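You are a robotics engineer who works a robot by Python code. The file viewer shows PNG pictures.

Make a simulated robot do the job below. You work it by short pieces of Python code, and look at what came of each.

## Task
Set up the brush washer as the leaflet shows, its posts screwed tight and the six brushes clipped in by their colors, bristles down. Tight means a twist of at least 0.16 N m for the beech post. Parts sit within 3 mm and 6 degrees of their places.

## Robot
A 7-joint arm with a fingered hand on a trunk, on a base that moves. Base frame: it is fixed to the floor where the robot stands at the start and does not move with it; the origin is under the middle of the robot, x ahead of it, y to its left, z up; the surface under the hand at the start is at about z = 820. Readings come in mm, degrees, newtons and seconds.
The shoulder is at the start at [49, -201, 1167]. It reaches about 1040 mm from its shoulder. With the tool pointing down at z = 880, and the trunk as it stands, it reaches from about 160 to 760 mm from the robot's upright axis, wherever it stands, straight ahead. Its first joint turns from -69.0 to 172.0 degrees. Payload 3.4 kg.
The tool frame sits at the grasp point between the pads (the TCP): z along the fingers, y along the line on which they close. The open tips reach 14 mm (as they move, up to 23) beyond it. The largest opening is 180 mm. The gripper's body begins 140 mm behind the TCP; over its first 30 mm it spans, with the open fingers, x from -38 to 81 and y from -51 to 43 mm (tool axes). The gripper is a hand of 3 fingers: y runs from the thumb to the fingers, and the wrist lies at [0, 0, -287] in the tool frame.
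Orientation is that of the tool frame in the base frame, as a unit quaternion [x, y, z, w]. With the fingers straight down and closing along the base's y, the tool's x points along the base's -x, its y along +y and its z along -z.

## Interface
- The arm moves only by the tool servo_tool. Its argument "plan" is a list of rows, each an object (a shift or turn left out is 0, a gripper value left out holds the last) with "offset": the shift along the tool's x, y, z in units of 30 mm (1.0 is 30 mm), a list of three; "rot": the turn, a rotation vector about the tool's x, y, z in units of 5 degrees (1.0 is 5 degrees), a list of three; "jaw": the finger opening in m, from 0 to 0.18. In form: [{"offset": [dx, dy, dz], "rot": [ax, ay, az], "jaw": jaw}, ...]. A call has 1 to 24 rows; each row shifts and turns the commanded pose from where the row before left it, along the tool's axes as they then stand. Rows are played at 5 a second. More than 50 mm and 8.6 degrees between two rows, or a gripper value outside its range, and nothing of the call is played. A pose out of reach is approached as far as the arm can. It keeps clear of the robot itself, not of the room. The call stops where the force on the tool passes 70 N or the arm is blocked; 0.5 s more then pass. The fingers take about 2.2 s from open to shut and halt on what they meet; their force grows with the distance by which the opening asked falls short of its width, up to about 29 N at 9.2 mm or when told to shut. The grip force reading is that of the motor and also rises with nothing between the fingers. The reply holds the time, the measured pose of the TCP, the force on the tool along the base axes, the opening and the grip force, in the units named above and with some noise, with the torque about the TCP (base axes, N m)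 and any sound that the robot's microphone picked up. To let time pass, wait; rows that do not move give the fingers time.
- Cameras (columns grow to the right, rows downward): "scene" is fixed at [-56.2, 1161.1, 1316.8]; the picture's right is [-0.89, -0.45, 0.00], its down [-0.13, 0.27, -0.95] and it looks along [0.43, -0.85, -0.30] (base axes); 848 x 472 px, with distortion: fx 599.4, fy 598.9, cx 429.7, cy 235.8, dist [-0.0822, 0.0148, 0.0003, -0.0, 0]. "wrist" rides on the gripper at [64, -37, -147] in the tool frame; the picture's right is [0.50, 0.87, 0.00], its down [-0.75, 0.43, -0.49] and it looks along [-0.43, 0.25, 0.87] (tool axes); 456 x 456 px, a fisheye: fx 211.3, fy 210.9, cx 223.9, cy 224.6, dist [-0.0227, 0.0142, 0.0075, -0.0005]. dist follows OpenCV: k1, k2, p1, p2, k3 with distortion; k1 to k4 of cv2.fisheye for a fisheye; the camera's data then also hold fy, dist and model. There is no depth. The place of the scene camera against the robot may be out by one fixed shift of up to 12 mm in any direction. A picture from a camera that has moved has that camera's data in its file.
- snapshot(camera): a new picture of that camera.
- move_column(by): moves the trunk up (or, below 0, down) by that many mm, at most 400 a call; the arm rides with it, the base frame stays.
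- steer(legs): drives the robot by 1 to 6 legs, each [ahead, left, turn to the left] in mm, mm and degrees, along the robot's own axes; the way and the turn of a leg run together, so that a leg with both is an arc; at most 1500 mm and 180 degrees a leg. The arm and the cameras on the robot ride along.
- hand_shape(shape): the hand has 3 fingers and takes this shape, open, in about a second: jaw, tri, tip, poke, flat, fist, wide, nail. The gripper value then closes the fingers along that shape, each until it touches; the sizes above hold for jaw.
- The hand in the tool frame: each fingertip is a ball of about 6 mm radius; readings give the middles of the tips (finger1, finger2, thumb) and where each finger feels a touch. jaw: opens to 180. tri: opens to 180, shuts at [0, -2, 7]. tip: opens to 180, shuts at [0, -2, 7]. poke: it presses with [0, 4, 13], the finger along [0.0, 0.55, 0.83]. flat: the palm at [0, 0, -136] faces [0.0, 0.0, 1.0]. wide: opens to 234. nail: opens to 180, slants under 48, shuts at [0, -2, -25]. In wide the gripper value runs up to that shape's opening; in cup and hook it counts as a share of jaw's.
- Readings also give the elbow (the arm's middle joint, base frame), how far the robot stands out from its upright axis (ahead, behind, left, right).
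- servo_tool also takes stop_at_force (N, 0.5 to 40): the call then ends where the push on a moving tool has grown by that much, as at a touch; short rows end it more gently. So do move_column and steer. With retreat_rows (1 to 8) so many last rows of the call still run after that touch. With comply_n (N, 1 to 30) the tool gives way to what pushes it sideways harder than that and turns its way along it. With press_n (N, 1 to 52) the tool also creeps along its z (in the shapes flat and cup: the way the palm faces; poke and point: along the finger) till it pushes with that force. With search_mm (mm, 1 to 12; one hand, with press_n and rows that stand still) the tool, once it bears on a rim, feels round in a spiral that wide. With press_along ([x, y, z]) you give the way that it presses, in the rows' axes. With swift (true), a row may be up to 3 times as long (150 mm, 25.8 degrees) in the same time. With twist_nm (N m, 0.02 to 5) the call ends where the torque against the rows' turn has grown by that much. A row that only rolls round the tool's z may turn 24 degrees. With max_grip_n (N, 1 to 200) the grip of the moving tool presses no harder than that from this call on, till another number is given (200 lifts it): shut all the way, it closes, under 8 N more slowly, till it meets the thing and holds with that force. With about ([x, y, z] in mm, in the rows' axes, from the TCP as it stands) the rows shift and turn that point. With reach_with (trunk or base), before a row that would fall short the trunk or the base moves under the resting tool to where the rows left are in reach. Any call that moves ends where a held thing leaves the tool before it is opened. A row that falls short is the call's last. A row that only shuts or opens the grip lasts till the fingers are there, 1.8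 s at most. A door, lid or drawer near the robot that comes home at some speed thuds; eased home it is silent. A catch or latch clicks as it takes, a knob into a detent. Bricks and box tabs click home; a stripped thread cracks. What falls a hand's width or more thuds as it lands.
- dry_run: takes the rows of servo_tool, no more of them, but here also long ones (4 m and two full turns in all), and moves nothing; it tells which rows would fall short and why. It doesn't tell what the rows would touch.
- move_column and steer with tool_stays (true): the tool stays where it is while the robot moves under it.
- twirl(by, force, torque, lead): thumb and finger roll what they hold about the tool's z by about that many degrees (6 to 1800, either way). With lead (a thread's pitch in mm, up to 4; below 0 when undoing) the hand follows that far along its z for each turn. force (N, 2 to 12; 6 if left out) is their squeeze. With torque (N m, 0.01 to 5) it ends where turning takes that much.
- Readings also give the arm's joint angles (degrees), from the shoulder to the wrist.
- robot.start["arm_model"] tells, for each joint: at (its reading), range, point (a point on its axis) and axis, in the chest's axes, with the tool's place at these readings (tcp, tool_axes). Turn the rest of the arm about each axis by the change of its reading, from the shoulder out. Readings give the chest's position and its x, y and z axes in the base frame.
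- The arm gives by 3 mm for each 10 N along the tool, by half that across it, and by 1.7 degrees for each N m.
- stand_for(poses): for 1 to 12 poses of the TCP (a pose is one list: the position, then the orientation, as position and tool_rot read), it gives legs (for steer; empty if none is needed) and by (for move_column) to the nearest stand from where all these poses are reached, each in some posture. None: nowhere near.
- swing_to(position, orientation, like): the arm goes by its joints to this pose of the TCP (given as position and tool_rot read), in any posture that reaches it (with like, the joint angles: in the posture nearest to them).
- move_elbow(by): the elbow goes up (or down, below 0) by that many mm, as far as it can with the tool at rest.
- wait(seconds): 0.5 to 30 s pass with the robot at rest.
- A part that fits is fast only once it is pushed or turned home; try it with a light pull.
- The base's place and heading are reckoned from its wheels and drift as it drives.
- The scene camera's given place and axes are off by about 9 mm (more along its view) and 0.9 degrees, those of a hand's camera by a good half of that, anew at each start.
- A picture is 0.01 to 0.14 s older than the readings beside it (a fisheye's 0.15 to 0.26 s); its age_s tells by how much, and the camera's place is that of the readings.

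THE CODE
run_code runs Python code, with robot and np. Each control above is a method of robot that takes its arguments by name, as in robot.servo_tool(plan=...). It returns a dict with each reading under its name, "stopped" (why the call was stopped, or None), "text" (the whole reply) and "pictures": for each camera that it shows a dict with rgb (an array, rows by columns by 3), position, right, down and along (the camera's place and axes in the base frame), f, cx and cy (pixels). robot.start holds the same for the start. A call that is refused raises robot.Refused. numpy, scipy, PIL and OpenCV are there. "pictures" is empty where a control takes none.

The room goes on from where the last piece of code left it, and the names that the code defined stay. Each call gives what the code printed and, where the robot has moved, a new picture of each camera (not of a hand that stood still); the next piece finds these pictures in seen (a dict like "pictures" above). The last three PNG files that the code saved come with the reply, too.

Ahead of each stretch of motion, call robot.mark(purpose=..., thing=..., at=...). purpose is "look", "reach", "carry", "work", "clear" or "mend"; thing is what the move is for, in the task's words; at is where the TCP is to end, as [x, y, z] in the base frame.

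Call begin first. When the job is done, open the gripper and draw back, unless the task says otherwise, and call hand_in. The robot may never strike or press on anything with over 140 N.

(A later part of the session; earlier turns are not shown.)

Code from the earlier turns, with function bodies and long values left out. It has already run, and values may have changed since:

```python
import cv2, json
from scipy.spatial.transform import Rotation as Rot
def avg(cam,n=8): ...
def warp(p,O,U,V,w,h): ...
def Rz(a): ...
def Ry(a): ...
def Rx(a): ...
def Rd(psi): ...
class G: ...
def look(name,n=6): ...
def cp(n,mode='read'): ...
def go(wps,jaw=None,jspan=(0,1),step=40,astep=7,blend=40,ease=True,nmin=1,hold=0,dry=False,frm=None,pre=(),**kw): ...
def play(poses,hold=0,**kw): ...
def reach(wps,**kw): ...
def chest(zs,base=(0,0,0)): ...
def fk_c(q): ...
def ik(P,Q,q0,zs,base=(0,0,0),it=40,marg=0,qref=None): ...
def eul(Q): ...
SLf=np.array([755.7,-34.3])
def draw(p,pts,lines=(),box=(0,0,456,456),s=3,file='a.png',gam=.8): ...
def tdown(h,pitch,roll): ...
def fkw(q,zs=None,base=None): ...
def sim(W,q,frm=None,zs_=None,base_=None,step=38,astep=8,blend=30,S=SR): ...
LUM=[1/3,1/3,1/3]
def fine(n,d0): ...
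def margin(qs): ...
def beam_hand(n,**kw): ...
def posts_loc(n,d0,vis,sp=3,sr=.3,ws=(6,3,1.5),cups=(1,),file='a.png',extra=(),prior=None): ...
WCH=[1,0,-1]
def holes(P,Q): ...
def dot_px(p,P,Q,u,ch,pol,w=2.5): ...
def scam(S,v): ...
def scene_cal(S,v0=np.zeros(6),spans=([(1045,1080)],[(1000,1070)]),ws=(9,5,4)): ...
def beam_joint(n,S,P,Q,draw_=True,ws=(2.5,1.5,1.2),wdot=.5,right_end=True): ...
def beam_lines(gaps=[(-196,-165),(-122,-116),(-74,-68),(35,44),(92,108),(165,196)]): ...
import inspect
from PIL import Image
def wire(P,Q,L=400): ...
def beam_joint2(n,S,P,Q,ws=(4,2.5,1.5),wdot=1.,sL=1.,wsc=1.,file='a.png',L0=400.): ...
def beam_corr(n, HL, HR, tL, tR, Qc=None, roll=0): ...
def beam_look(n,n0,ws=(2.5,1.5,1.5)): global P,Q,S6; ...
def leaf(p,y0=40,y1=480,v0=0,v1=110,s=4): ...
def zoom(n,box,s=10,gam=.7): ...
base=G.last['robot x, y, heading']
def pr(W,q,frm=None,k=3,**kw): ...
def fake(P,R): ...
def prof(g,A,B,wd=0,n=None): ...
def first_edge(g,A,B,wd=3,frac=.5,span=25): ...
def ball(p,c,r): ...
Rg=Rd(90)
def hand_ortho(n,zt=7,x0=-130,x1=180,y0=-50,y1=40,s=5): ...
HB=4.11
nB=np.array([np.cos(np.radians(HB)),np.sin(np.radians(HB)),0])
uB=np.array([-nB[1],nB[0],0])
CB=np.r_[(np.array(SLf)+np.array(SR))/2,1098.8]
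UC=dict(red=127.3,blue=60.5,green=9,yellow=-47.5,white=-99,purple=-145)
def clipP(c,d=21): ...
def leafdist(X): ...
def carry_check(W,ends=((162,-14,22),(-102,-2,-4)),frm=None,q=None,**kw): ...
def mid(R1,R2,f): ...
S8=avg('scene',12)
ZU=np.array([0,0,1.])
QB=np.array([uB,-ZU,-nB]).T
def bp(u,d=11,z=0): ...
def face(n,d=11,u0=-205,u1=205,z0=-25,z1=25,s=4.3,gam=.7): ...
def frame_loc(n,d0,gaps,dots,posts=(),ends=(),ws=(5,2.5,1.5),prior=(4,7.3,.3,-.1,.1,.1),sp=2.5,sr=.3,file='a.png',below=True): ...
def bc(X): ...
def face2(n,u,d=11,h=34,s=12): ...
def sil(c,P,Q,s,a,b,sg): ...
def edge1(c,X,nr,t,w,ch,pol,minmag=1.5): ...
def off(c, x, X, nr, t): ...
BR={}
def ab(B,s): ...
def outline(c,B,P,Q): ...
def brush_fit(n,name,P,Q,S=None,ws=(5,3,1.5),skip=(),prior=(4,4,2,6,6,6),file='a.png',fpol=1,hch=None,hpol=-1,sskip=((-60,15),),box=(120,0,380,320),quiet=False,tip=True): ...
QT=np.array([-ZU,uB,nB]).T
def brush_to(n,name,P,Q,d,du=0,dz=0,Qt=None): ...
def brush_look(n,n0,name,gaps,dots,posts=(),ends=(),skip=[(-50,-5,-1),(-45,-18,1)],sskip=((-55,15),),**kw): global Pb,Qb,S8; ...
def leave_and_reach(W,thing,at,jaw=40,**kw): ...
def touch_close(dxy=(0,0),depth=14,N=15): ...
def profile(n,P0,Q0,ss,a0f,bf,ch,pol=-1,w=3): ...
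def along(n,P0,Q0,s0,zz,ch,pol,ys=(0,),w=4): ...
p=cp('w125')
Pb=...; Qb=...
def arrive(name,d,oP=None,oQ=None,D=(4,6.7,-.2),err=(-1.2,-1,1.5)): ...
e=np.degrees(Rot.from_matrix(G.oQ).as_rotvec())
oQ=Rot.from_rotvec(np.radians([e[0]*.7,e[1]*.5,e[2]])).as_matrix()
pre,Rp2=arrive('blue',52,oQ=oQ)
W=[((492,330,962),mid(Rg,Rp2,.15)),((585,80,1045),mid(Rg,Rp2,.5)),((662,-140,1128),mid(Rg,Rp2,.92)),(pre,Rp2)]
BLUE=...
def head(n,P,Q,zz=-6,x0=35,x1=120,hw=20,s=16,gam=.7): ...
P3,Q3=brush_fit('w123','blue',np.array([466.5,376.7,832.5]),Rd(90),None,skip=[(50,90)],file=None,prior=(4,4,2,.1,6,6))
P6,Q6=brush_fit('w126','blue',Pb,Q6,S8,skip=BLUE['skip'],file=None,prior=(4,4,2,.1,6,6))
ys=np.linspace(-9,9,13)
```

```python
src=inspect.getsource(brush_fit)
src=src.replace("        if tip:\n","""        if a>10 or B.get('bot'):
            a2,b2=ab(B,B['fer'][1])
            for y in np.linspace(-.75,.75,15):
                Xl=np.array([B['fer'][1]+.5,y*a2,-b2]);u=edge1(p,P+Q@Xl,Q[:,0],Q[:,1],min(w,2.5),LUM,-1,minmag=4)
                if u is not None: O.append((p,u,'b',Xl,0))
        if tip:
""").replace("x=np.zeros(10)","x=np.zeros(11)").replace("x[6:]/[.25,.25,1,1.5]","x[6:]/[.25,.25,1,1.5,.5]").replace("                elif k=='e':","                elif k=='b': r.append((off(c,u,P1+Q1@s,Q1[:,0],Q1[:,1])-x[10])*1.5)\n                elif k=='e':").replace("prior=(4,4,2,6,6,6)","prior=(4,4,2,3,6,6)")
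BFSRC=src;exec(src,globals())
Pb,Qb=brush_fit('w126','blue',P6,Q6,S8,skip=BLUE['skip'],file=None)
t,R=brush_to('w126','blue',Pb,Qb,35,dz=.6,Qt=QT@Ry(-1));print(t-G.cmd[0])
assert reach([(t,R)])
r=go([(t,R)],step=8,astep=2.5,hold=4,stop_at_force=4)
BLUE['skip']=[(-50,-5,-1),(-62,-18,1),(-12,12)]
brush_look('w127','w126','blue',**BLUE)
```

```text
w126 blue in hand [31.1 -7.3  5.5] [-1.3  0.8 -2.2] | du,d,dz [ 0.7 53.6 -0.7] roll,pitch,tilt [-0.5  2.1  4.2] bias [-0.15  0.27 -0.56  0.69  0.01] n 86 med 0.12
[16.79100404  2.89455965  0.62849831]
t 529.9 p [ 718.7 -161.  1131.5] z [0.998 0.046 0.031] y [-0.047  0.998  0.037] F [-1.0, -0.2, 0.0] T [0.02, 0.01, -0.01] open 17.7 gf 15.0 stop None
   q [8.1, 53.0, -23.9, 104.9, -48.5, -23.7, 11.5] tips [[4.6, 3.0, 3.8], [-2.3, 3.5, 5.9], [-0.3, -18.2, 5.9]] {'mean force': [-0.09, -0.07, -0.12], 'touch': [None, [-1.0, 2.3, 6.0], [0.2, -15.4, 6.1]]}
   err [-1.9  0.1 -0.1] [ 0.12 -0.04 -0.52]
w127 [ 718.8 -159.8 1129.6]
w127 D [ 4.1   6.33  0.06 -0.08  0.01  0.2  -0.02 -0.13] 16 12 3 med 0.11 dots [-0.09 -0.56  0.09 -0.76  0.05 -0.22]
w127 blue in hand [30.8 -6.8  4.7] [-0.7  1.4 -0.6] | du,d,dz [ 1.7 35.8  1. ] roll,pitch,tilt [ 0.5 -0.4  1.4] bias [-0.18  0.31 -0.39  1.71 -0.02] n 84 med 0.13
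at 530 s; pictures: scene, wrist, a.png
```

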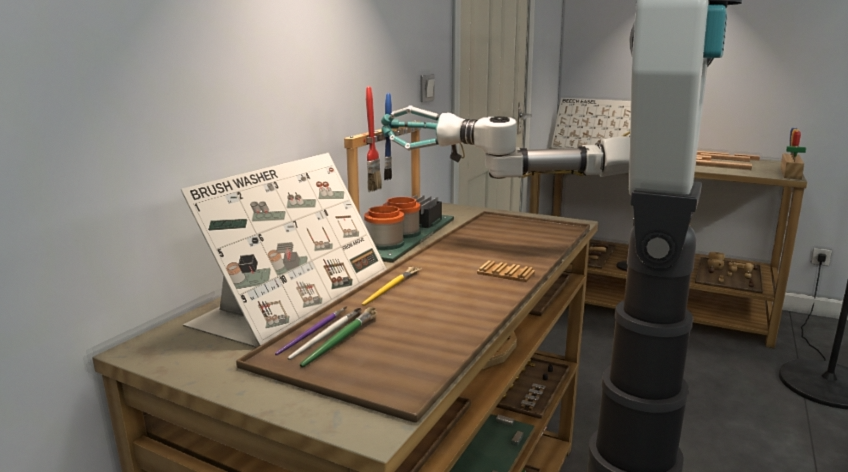

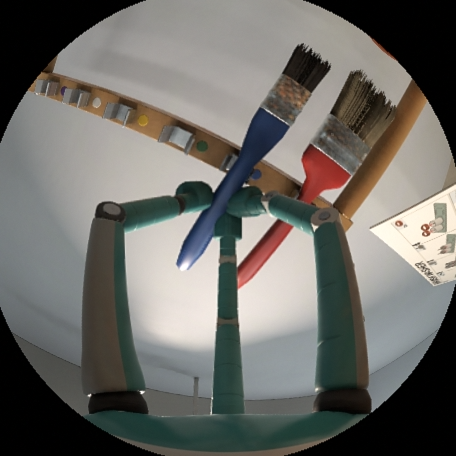

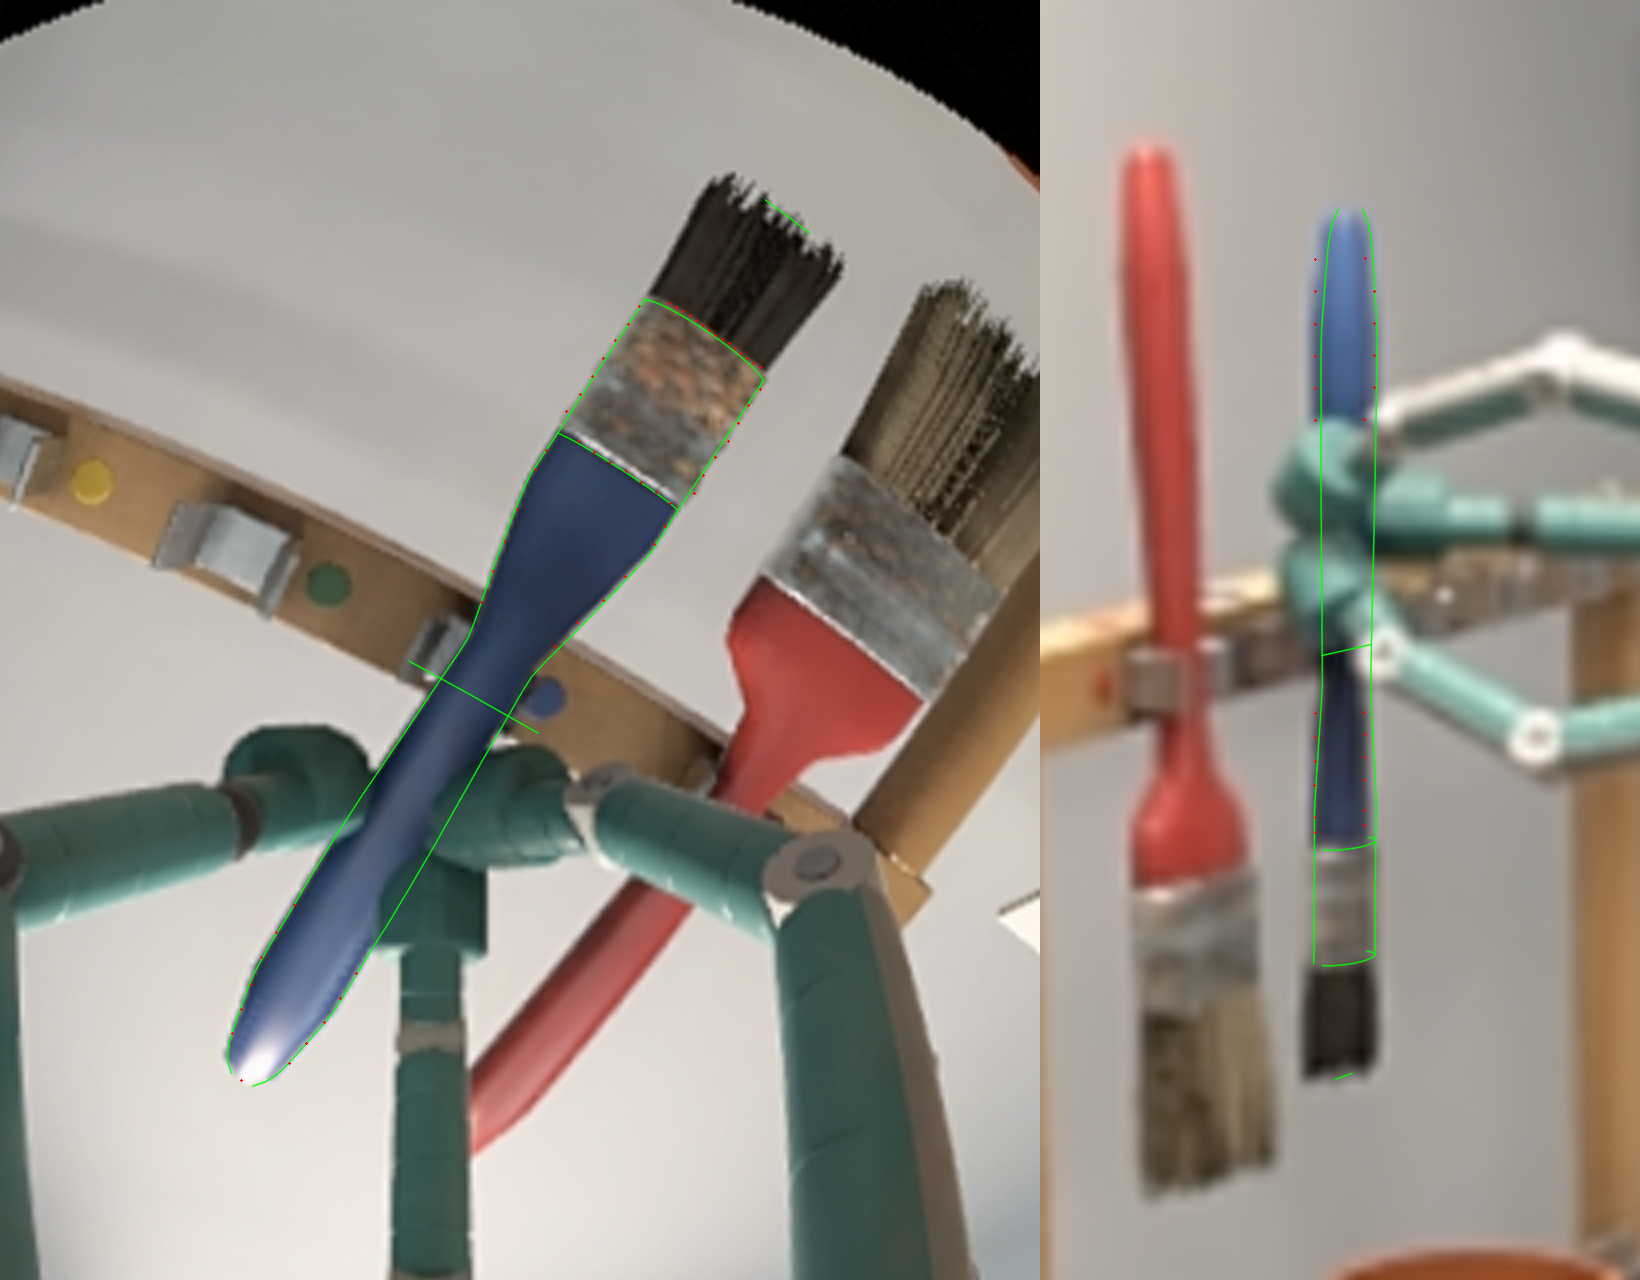

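```python
t,R=brush_to('w127','blue',Pb,Qb,30,dz=.6,Qt=QT@Ry(-1)@Rz(-.5));print(t-G.cmd[0])
robot.mark(purpose='work',thing='blue brush',at=[float(x) for x in t+nB*10])
r=go([(t,R),(t+nB*10,R)],step=2.2,astep=1,blend=0,ease=False,hold=2,stop_at_force=5)
brush_look('w128','w127','blue',**BLUE)
```

```text
[ 5.443058   -0.34136304 -0.63948094]
t 532.6 p [ 732.7 -161.1 1130.1] z [0.998 0.055 0.043] y [-0.055  0.998  0.006] F [-0.3, -0.4, -0.8] T [0.0, 0.02, -0.01] open 16.7 gf 15.3 stop None
   q [10.4, 51.1, -23.9, 101.4, -50.7, -20.7, 11.1] tips [[4.6, 3.0, 3.8], [-3.8, 4.1, 7.5], [-0.3, -18.2, 5.9]] {'mean force': [-0.8, 0.37, -0.25], 'touch': [None, [-2.2, 2.4, 6.3], [0.5, -15.6, 5.9]]}
   err [-3.3 -0.4 -0.9] [ 0.18 -0.14 -0.56]
w128 [ 733.9 -162.4 1130.6]
w128 D [ 4.54  6.56  0.7   0.09 -0.01  0.17  0.01  0.02] 15 8 3 med 0.11 dots [-0.1  -0.5   0.08 -0.49  0.05 -0.02]
w128 blue in hand [30.6 -5.3  3.2] [-0.3  4.9  1.7] | du,d,dz [ 0.1 21.9  1.8] roll,pitch,tilt [0.3 2.5 2.1] bias [-0.1   0.29  0.54  1.79  0.15] n 84 med 0.09
at 533 s; pictures: scene, wrist, a.png
```

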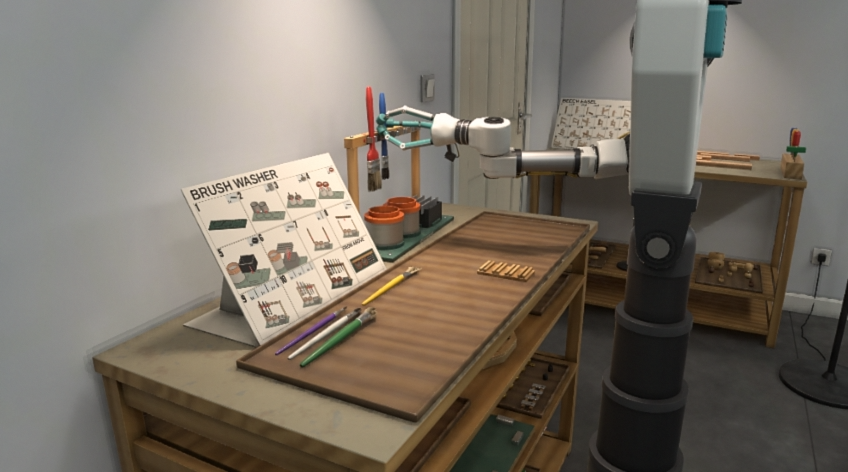

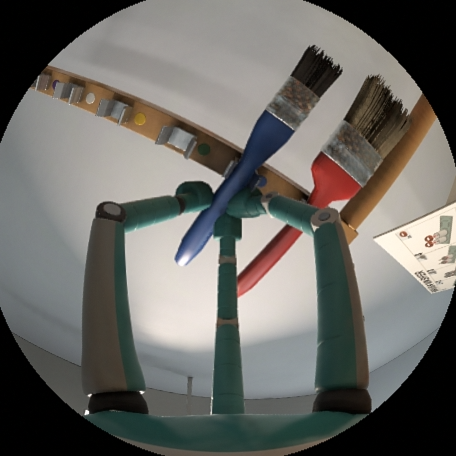

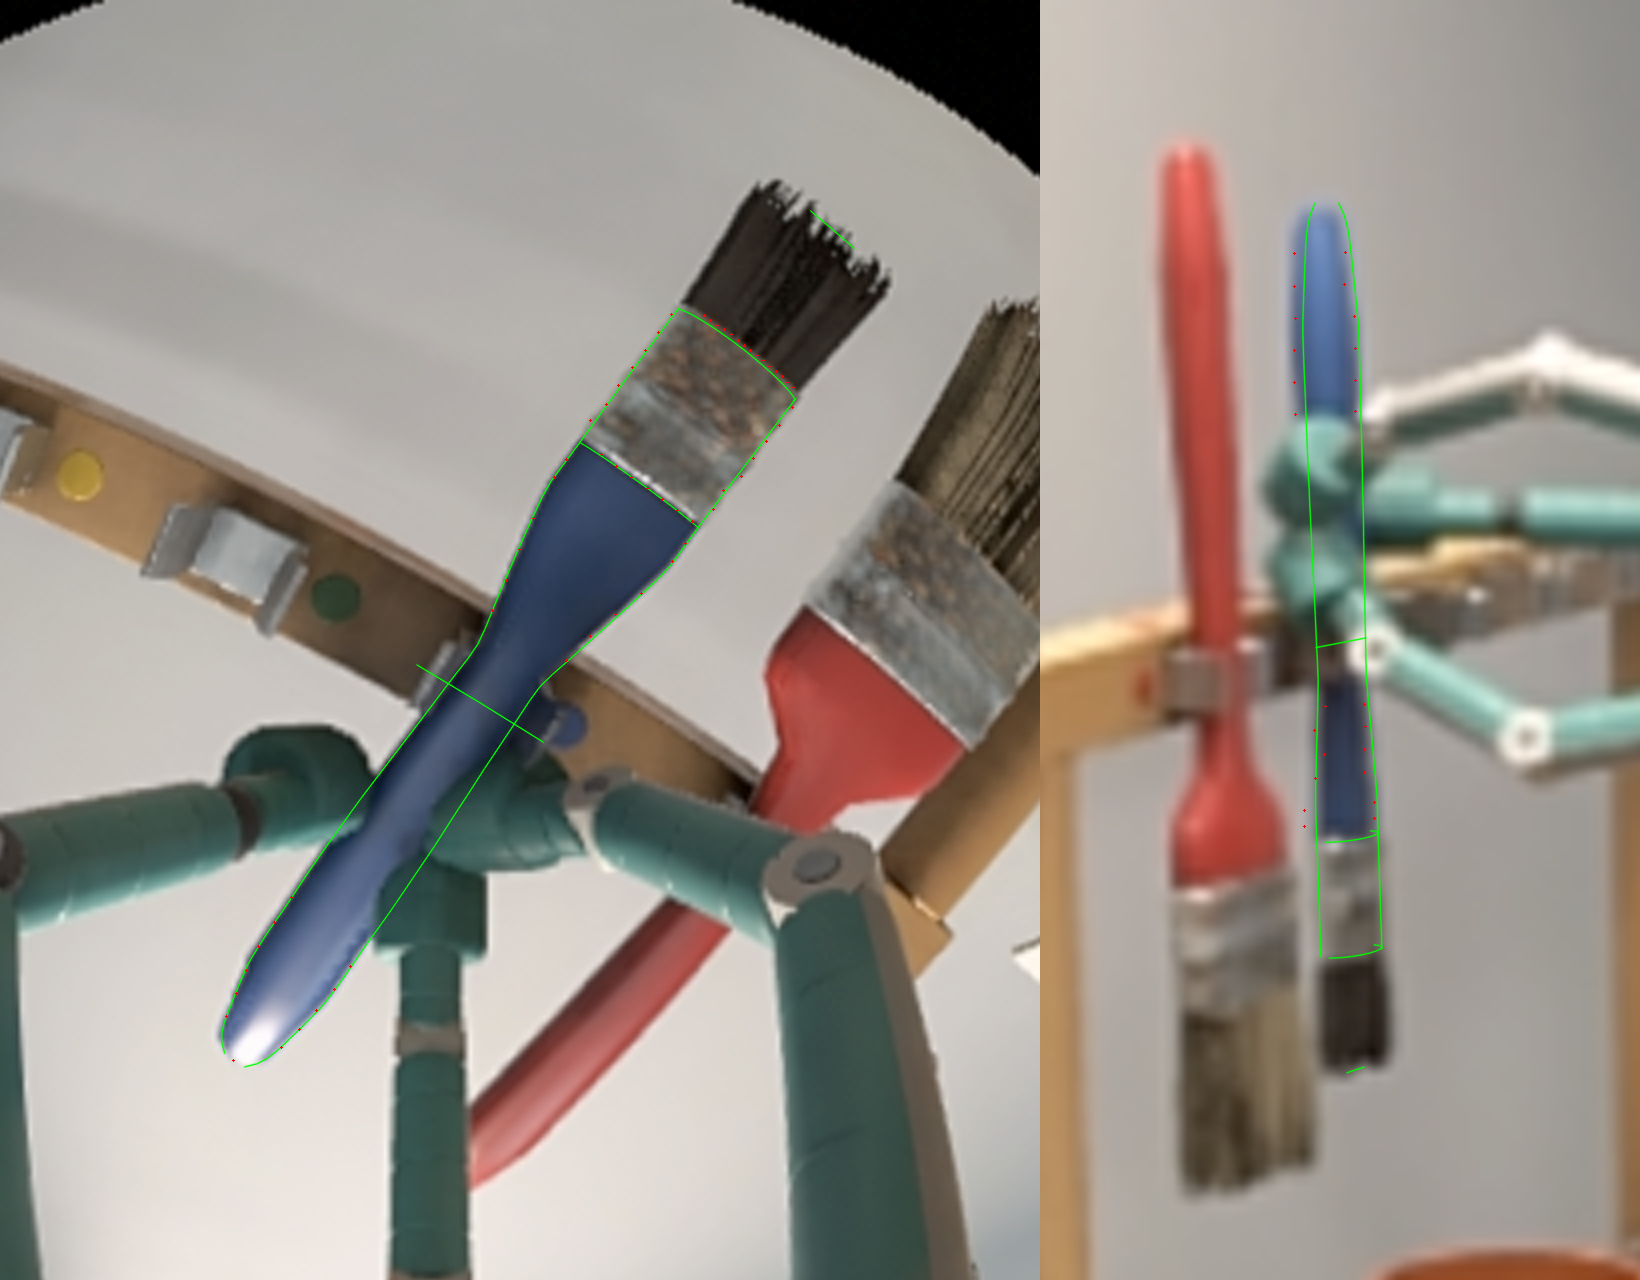

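```python
def twist_to(n,name,P,Q,d,tw,dz=.5,du=0,g=31):
    t,R=brush_to(n,name,P,Q,d,du=du,dz=dz)
    Gp=t+R@(G.oP-G.oQ[:,0]*g);dR=Rot.from_rotvec(-uB*np.radians(tw)).as_matrix()
    return Gp+dR@(t-Gp),dR@R
t,R=twist_to('w128','blue',Pb,Qb,21.3,5);print(t-G.cmd[0],R[:,2])
assert reach([(t,R)])
r=go([(t,R)],step=2,astep=1.5,ease=False,hold=1,stop_at_force=4)
brush_look('w129','w128','blue',**BLUE)
```

```text
[-0.68563268  0.93847636 -2.2208959 ] [0.98283866 0.0718522  0.1698983 ]
t 534.6 p [ 732.9 -160.2 1129.7] z [0.983 0.065 0.172] y [-0.061  0.998 -0.029] F [-1.6, -0.5, 3.2] T [0.01, 0.01, -0.05] open 17.2 gf 15.0 stop None
   q [6.1, 21.6, 5.2, 94.3, -80.9, 7.3, 11.6] tips [[3.9, 3.6, 3.9], [-4.3, 2.6, 7.1], [-0.3, -18.2, 5.9]] {'touch': [None, [-2.0, 1.5, 6.7], [0.1, -14.9, 6.5]], 'heard': 'snap'}
   err [-2.4 -0.5  0.9] [ 0.23 -0.12 -0.34]
w129 [ 733.6 -161.  1128.8]
w129 D [ 3.84  5.8   0.05 -0.04  0.01  0.2  -0.06 -0.02] 14 7 3 med 0.09 dots [-0.02 -0.42  0.05 -0.42  0.04 -0.14]
w129 blue in hand [29.7 -4.6  0.4] [-0.5 11.7  2.3] | du,d,dz [ 0.2 21.6  1.5] roll,pitch,tilt [-0.2  1.8  0.6] bias [-0.02  0.33 -0.41  0.36  0.16] n 84 med 0.12
at 535 s; pictures: scene, wrist, a.png
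```

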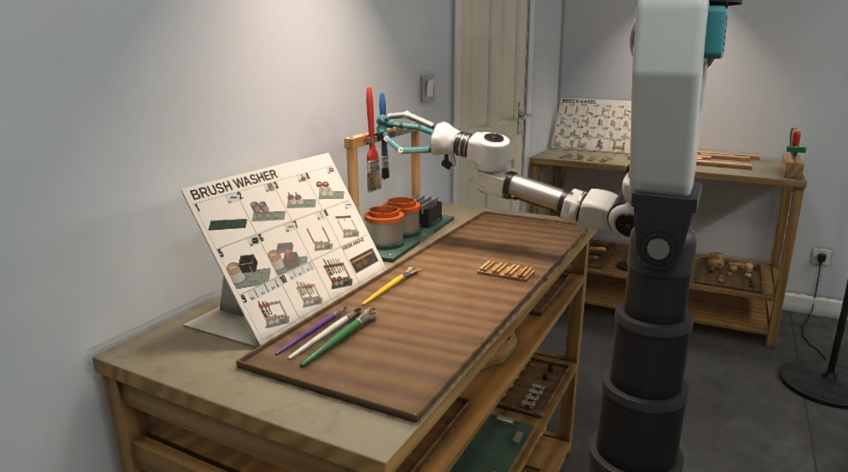

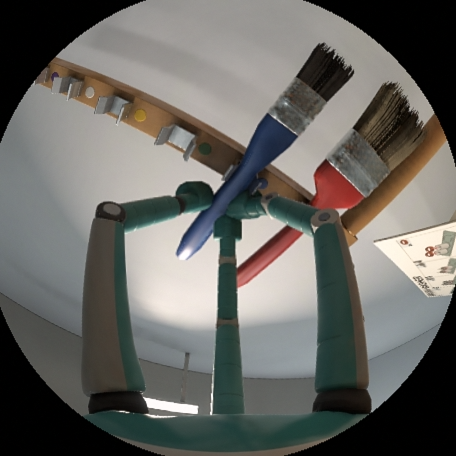

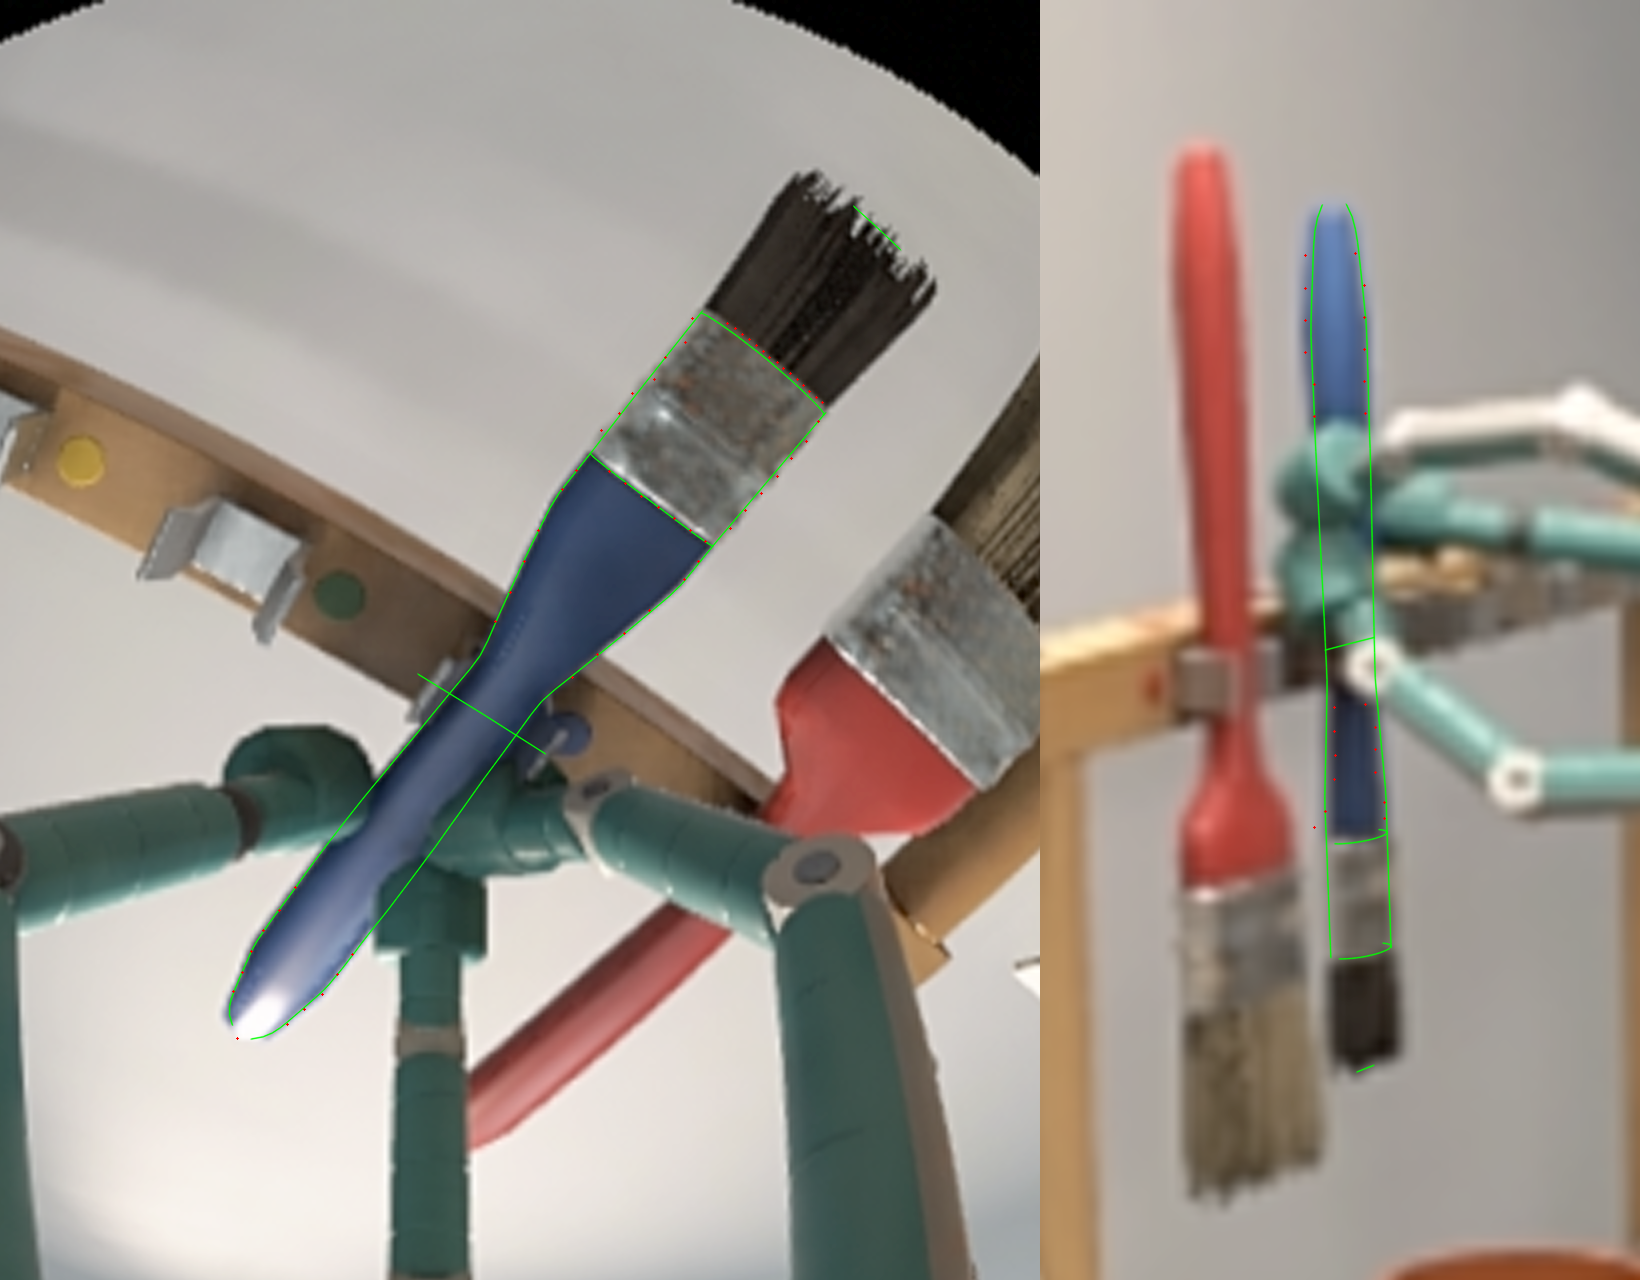

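```python
print(G.last['text'])
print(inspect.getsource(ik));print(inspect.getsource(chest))
print(fkw(np.array(G.last['joint angles']),G.last['chest position'][2],G.last['robot x, y, heading']) if 1 else '')
```

```text
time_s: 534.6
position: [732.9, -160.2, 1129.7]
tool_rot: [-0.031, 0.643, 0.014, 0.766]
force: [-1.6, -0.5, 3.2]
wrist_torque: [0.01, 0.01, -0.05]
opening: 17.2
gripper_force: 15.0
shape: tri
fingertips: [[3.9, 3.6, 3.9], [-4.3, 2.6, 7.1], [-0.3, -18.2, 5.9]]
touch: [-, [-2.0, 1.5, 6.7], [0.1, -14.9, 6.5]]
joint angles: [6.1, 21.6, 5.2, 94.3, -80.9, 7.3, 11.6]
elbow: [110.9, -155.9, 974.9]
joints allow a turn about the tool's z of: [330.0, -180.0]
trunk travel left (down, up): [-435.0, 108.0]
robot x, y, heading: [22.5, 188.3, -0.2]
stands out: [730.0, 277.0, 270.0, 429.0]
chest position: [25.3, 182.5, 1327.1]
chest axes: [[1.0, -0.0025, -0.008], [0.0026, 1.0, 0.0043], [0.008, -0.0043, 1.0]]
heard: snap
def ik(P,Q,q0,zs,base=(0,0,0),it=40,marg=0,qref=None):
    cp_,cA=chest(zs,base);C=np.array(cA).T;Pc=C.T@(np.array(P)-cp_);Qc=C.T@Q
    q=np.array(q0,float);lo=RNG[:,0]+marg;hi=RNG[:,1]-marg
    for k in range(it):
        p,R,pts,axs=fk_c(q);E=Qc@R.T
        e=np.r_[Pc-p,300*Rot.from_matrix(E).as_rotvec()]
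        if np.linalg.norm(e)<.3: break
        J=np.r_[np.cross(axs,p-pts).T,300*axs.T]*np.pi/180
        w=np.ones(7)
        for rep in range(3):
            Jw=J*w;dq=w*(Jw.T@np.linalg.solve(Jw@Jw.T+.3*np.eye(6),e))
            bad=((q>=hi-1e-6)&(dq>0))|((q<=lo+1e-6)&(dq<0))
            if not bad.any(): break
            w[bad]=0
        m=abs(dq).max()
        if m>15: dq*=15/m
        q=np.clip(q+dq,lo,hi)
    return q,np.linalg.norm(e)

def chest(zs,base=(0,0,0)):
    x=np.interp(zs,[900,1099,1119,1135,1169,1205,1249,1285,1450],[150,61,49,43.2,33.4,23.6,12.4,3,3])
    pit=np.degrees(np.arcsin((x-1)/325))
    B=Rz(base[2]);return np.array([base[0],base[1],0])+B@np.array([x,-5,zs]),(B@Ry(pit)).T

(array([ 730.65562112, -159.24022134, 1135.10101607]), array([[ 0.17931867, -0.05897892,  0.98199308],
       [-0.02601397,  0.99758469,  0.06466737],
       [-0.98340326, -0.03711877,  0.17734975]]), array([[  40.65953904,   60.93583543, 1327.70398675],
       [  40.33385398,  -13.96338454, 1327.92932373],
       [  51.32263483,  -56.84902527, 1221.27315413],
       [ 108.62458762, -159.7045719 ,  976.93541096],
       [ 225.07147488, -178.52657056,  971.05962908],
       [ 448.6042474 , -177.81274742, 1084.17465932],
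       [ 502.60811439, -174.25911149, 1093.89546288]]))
at 535 s; pictures: none, as the robot has not moved
```

```python
def sing(q):
    p_,R_,pts,axs=fk_c(np.array(q,float));J=np.r_[np.cross(axs,p_-pts).T,300*axs.T];return round(float(np.degrees(np.arccos(axs[4]@axs[6]))),1),np.linalg.svd(J)[1][-1].round(1)
for q in([6.1,21.6,5.2,94.3,-80.9,7.3,11.6],[10.4,51.1,-23.9,101.4,-50.7,-20.7,11.1],[19,50.3,-38.5,111.1,-33.7,-39.9,-1.1]): print(sing(q))
zs=G.last['chest position'][2]
p0,Rc=G.cmd
Rl=tdown(HB,0,180)
hov=np.array([506,402,864.])
W=[(p0-nB*50+[0,0,2],Rc),((580,100,1020),mid(Rl,Rg,.6)),(hov+[8,-25,45],mid(Rl,Rg,.97)),(hov,Rg)]
ps,qs,e=sim(W,np.array(G.last['joint angles']),step=42,astep=8)
for a,q in zip(ps,qs[1:]): print(a[0].round(),q.round(),sing(q),fkw(q,zs,base)[2][3].round(),fkw(q,zs,base)[2][4].round())
print(e,margin(qs),reach(W))
```

```text
(7.3, np.float64(25.2))
(20.7, np.float64(53.4))
(39.9, np.float64(82.7))
[ 713. -161. 1130.] [  3.  22.   6.  97. -80.   8.  12.] (7.7, np.float64(26.9)) [  90. -164.  975.] [ 206. -183.  969.]
[ 684. -153. 1126.] [ -3.  33.   1. 102. -83.   1.  23.] (0.7, np.float64(12.3)) [  56. -226. 1006.] [ 173. -233.  995.]
[ 671. -127. 1116.] [ -2.  55. -17. 107. -68. -15.  22.] (15.5, np.float64(35.2)) [  63. -323. 1098.] [ 175. -302. 1067.]
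[ 660. -100. 1104.] [  3.  64. -28. 111. -55. -20.  13.] (20.0, np.float64(45.5)) [  77. -354. 1148.] [ 183. -319. 1108.]
[ 649.  -73. 1093.] [ 12.  70. -42. 116. -42. -23.   2.] (22.9, np.float64(48.6)) [  94. -369. 1187.] [ 193. -324. 1141.]
[ 638.  -46. 1081.] [ 24.  73. -55. 121. -27. -26. -12.] (25.6, np.float64(53.0)) [ 111. -375. 1211.] [ 203. -319. 1164.]
[ 628.  -19. 1070.] [ 36.  74. -66. 126. -10. -30. -29.] (29.8, np.float64(62.0)) [ 129. -375. 1225.] [ 215. -307. 1180.]
[ 617.    8. 1059.] [ 45.  72. -74. 130.   6. -36. -43.] (35.8, np.float64(73.6)) [ 151. -371. 1231.] [ 231. -293. 1193.]
[ 606.   35. 1047.] [ 53.  69. -79. 133.  19. -43. -54.] (42.9, np.float64(84.8)) [ 177. -363. 1233.] [ 251. -275. 1202.]
[ 595.   63. 1036.] [ 59.  65. -82. 134.  29. -51. -62.] (50.6, np.float64(94.7)) [ 208. -349. 1234.] [ 275. -254. 1211.]
[ 584.   90. 1024.] [ 64.  59. -84. 134.  38. -58. -67.] (58.0, np.float64(103.5)) [ 243. -330. 1235.] [ 303. -229. 1218.]
[ 575.  123. 1011.] [ 68.  53. -86. 132.  44. -64. -70.] (64.2, np.float64(111.8)) [ 279. -303. 1232.] [ 331. -197. 1219.]
[566. 160. 996.] [ 70.  46. -87. 129.  48. -69. -71.] (69.1, np.float64(119.0)) [ 313. -269. 1228.] [ 357. -160. 1217.]
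[557. 197. 981.] [ 72.  39. -89. 126.  52. -73. -72.] (73.0, np.float64(125.4)) [ 344. -230. 1227.] [ 381. -118. 1216.]
[548. 235. 966.] [ 73.  31. -90. 121.  56. -76. -74.] (76.1, np.float64(130.4)) [ 370. -187. 1226.] [ 402.  -73. 1216.]
[539. 272. 951.] [ 74.  24. -91. 115.  60. -79. -76.] (78.5, np.float64(133.4)) [ 391. -140. 1227.] [ 419.  -26. 1216.]
[530. 309. 936.] [ 75.  16. -92. 108.  65. -81. -79.] (80.6, np.float64(133.2)) [ 405.  -90. 1227.] [ 432.   25. 1215.]
[521. 346. 921.] [ 75.   8. -93.  99.  69. -82. -83.] (82.4, np.float64(128.6)) [ 413.  -36. 1227.] [ 439.   78. 1213.]
[513. 378. 901.] [ 75.   0. -95.  90.  72. -83. -87.] (83.4, np.float64(119.9)) [ 411.   13. 1222.] [ 440.  126. 1205.]
[508. 395. 876.] [ 73.  -4. -96.  84.  73. -83. -90.] (82.8, np.float64(112.5)) [ 405.   41. 1213.] [ 437.  153. 1191.]
[506. 402. 864.] [ 72.  -6. -97.  81.  73. -82. -91.] (82.4, np.float64(108.6)) [ 401.   53. 1207.] [ 434.  164. 1183.]
0.45077121407659754 [63. 17. 50. 10. 81. 32. 81.] True
at 535 s; pictures: scene, wrist
```

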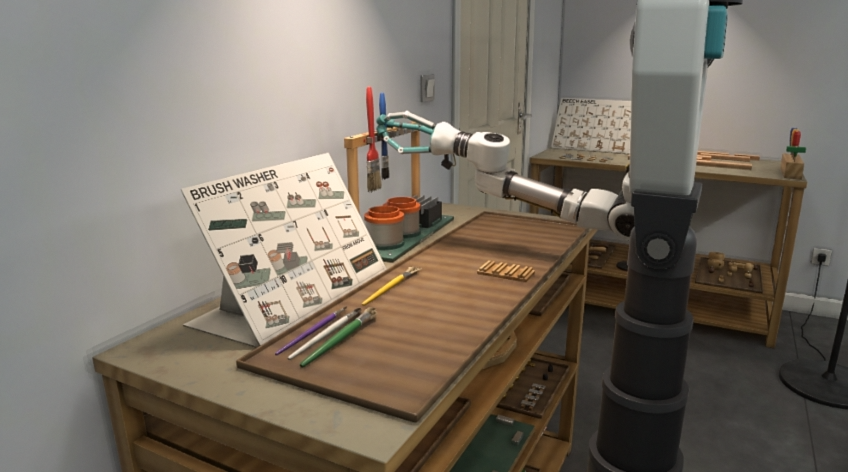

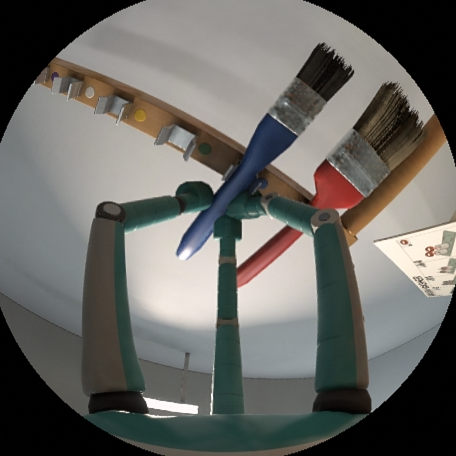

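```python
robot.mark(purpose='clear',thing='blue brush',at=[float(x) for x in G.cmd[0]-nB*50])
t=G.cmd[0]-nB*1.8+[0,0,1.2];R=G.cmd[1]
r=play([(t,R,.024),(t-nB*.8,R,.03),(t-nB*3+[0,0,1.5],R,.031),(t-nB*9+[0,0,3],R,.033),(t-nB*18+[0,0,3],R,.034)],hold=1,stop_at_force=8)
look('w130',10);S8=avg('scene',12)
frame_loc('w130',G.D['w129'],BLUE['gaps'],BLUE['dots'],posts=[],file=None)
Pb,Qb=brush_fit('w130','blue',Pb,Qb,S8,skip=[(-12,12)],sskip=((-70,15),))
G.fin['blue']=(Pb.copy(),Qb.copy())
```

```text
t 537.1 p [ 714.8 -160.7 1132.6] z [0.982 0.069 0.174] y [-0.064  0.997 -0.033] F [-0.2, -0.8, -0.6] T [-0.05, 0.0, 0.0] open 33.5 gf 0.1 stop None
   q [2.9, 24.0, 4.9, 97.8, -81.0, 5.4, 14.0] tips [[19.6, 11.5, 7.2], [-20.8, 11.9, 7.3], [0.2, -23.3, 7.3]] {}
   err [-0.8  0.5 -0.4] [ 0.06 -0.22 -0.18]
w130 [ 714.3 -160.5 1132. ]
w130 D [ 4.25  5.73 -0.28 -0.09  0.05  0.13  0.    0.  ] 15 0 3 med 0.12 dots [-0.07 -0.64  0.05 -0.79  0.07 -0.2 ]
w130 blue in hand [35.2 -5.5 16.9] [-0.  12.3  2.5] | du,d,dz [ 0.2 22.6  1.8] roll,pitch,tilt [0.2 2.3 0.5] bias [-0.18  0.24  0.31  1.32  0.06] n 84 med 0.12
at 537 s; pictures: scene, wrist, a.png
```

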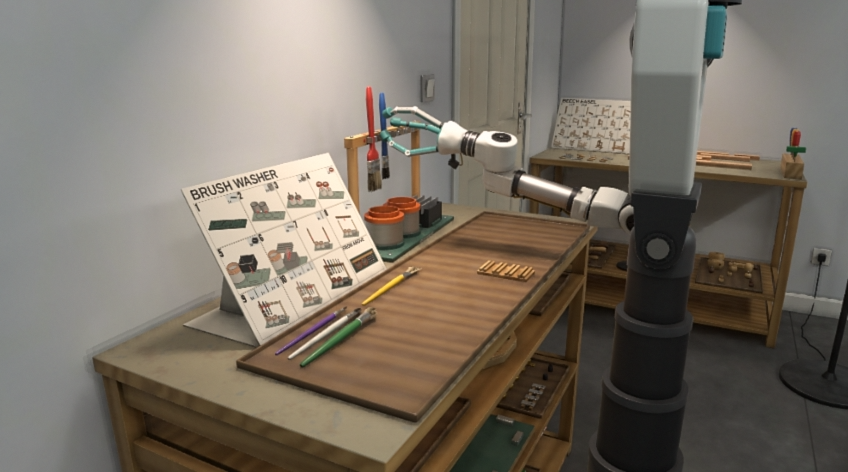

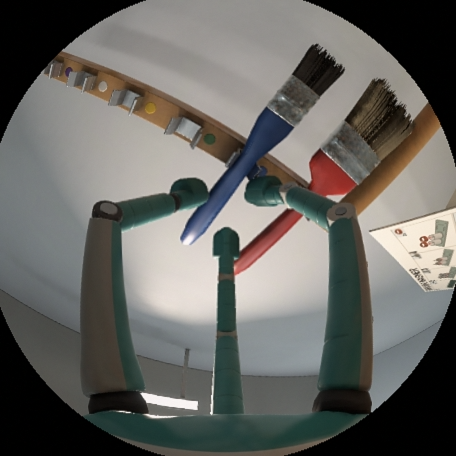

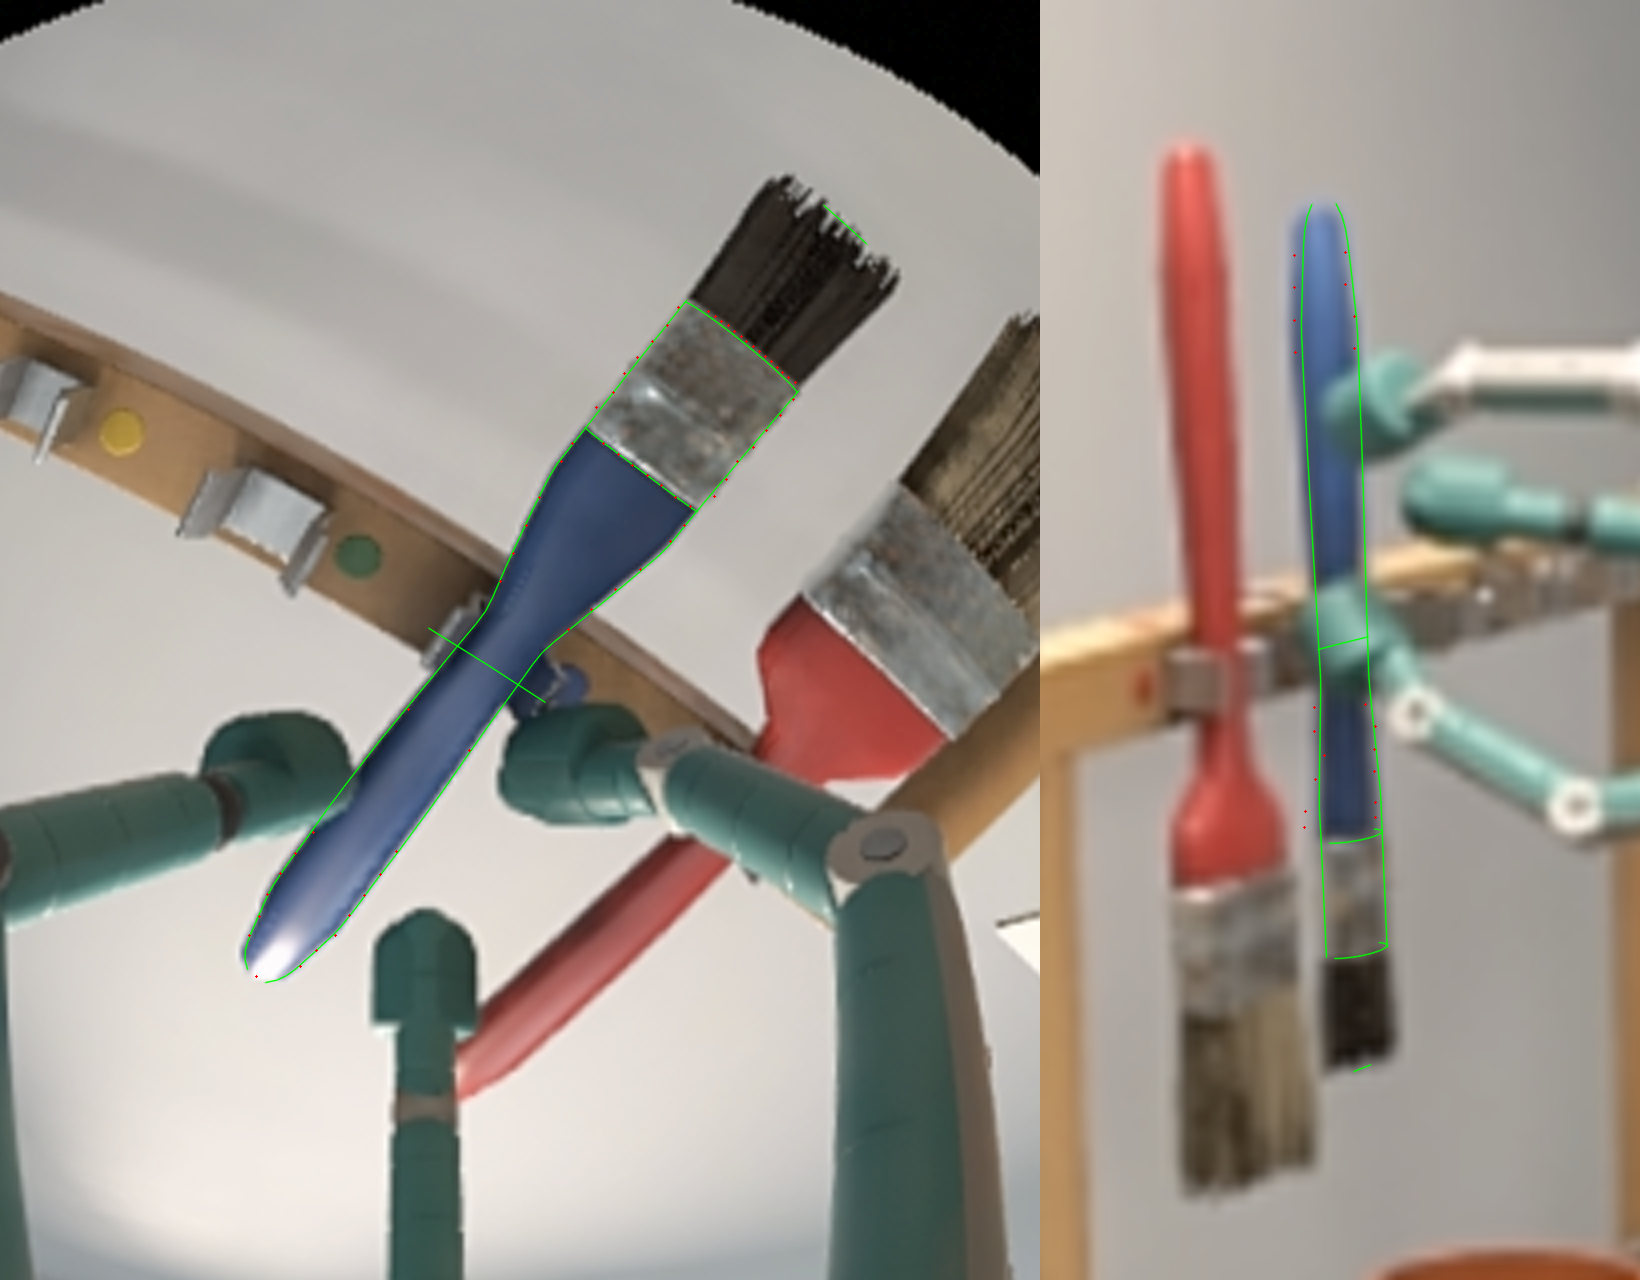

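```python
def roll_meas(n):
    q=cp(n);out={}
    for key,d,z,nr,pol,ch in[('top',11,12,ZU,-1,WCH),('botfront',11,-12,-ZU,-1,LUM),('botback',-11,-12,-ZU,-1,WCH)]:
        v=[]
        for a,b in[(-76,-66),(-22,-10)]:
            for u in np.linspace(a,b,6):
                X=bp(u,d,z);x=edge1(q,X,nr,uB,1.5 if key=='botfront' else 2.5,ch,pol)
                if x is not None: v.append(off(q,x,X,ZU,uB))
        out[key]=round(float(np.median(v)),2) if v else None
    print(n,bc(q['position']).round(0),out)
for n in['w117','w118','w119','w120','w121','w126','w127','w128','w129','w130']: roll_meas(n)
ims=[]
for n in['w117','w119','w121','w126','w128','w130']:
    im=face(n,d=30,u0=-75,u1=45,z0=-16,z1=16,s=12)
    for z in(-7,7): cv2.line(im,(0,int((16-z)*12)),(im.shape[1],int((16-z)*12)),(0,255,0),1)
    cv2.putText(im,n,(5,60),0,1,(255,0,0),2);ims.append(im)
Image.fromarray(np.vstack(ims[:3])).save('a.png');Image.fromarray(np.vstack(ims[3:])).save('b.png')
```

```text
w117 [ 96. 214. -32.] {'top': 0.15, 'botfront': 0.8, 'botback': -0.3}
w118 [111. 194. -29.] {'top': 0.25, 'botfront': 0.85, 'botback': -0.2}
w119 [111. 178. -30.] {'top': 0.45, 'botfront': 0.8, 'botback': -0.15}
w120 [111. 177. -28.] {'top': 0.5, 'botfront': 0.85, 'botback': -0.25}
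w121 [111. 178. -28.] {'top': 0.5, 'botfront': 1.0, 'botback': -0.05}
w126 [ 37. 207. -32.] {'top': -0.15, 'botfront': 0.8, 'botback': 0.75}
w127 [ 36. 187. -37.] {'top': 0.15, 'botfront': 0.95, 'botback': -0.0}
w128 [ 30. 171. -37.] {'top': -0.1, 'botfront': 0.7, 'botback': -0.15}
w129 [ 27. 161. -56.] {'top': -0.2, 'botfront': 0.45, 'botback': -0.1}
w130 [ 28. 179. -53.] {'top': -0.05, 'botfront': 0.75, 'botback': -0.2}
at 537 s; pictures: a.png, b.png
```

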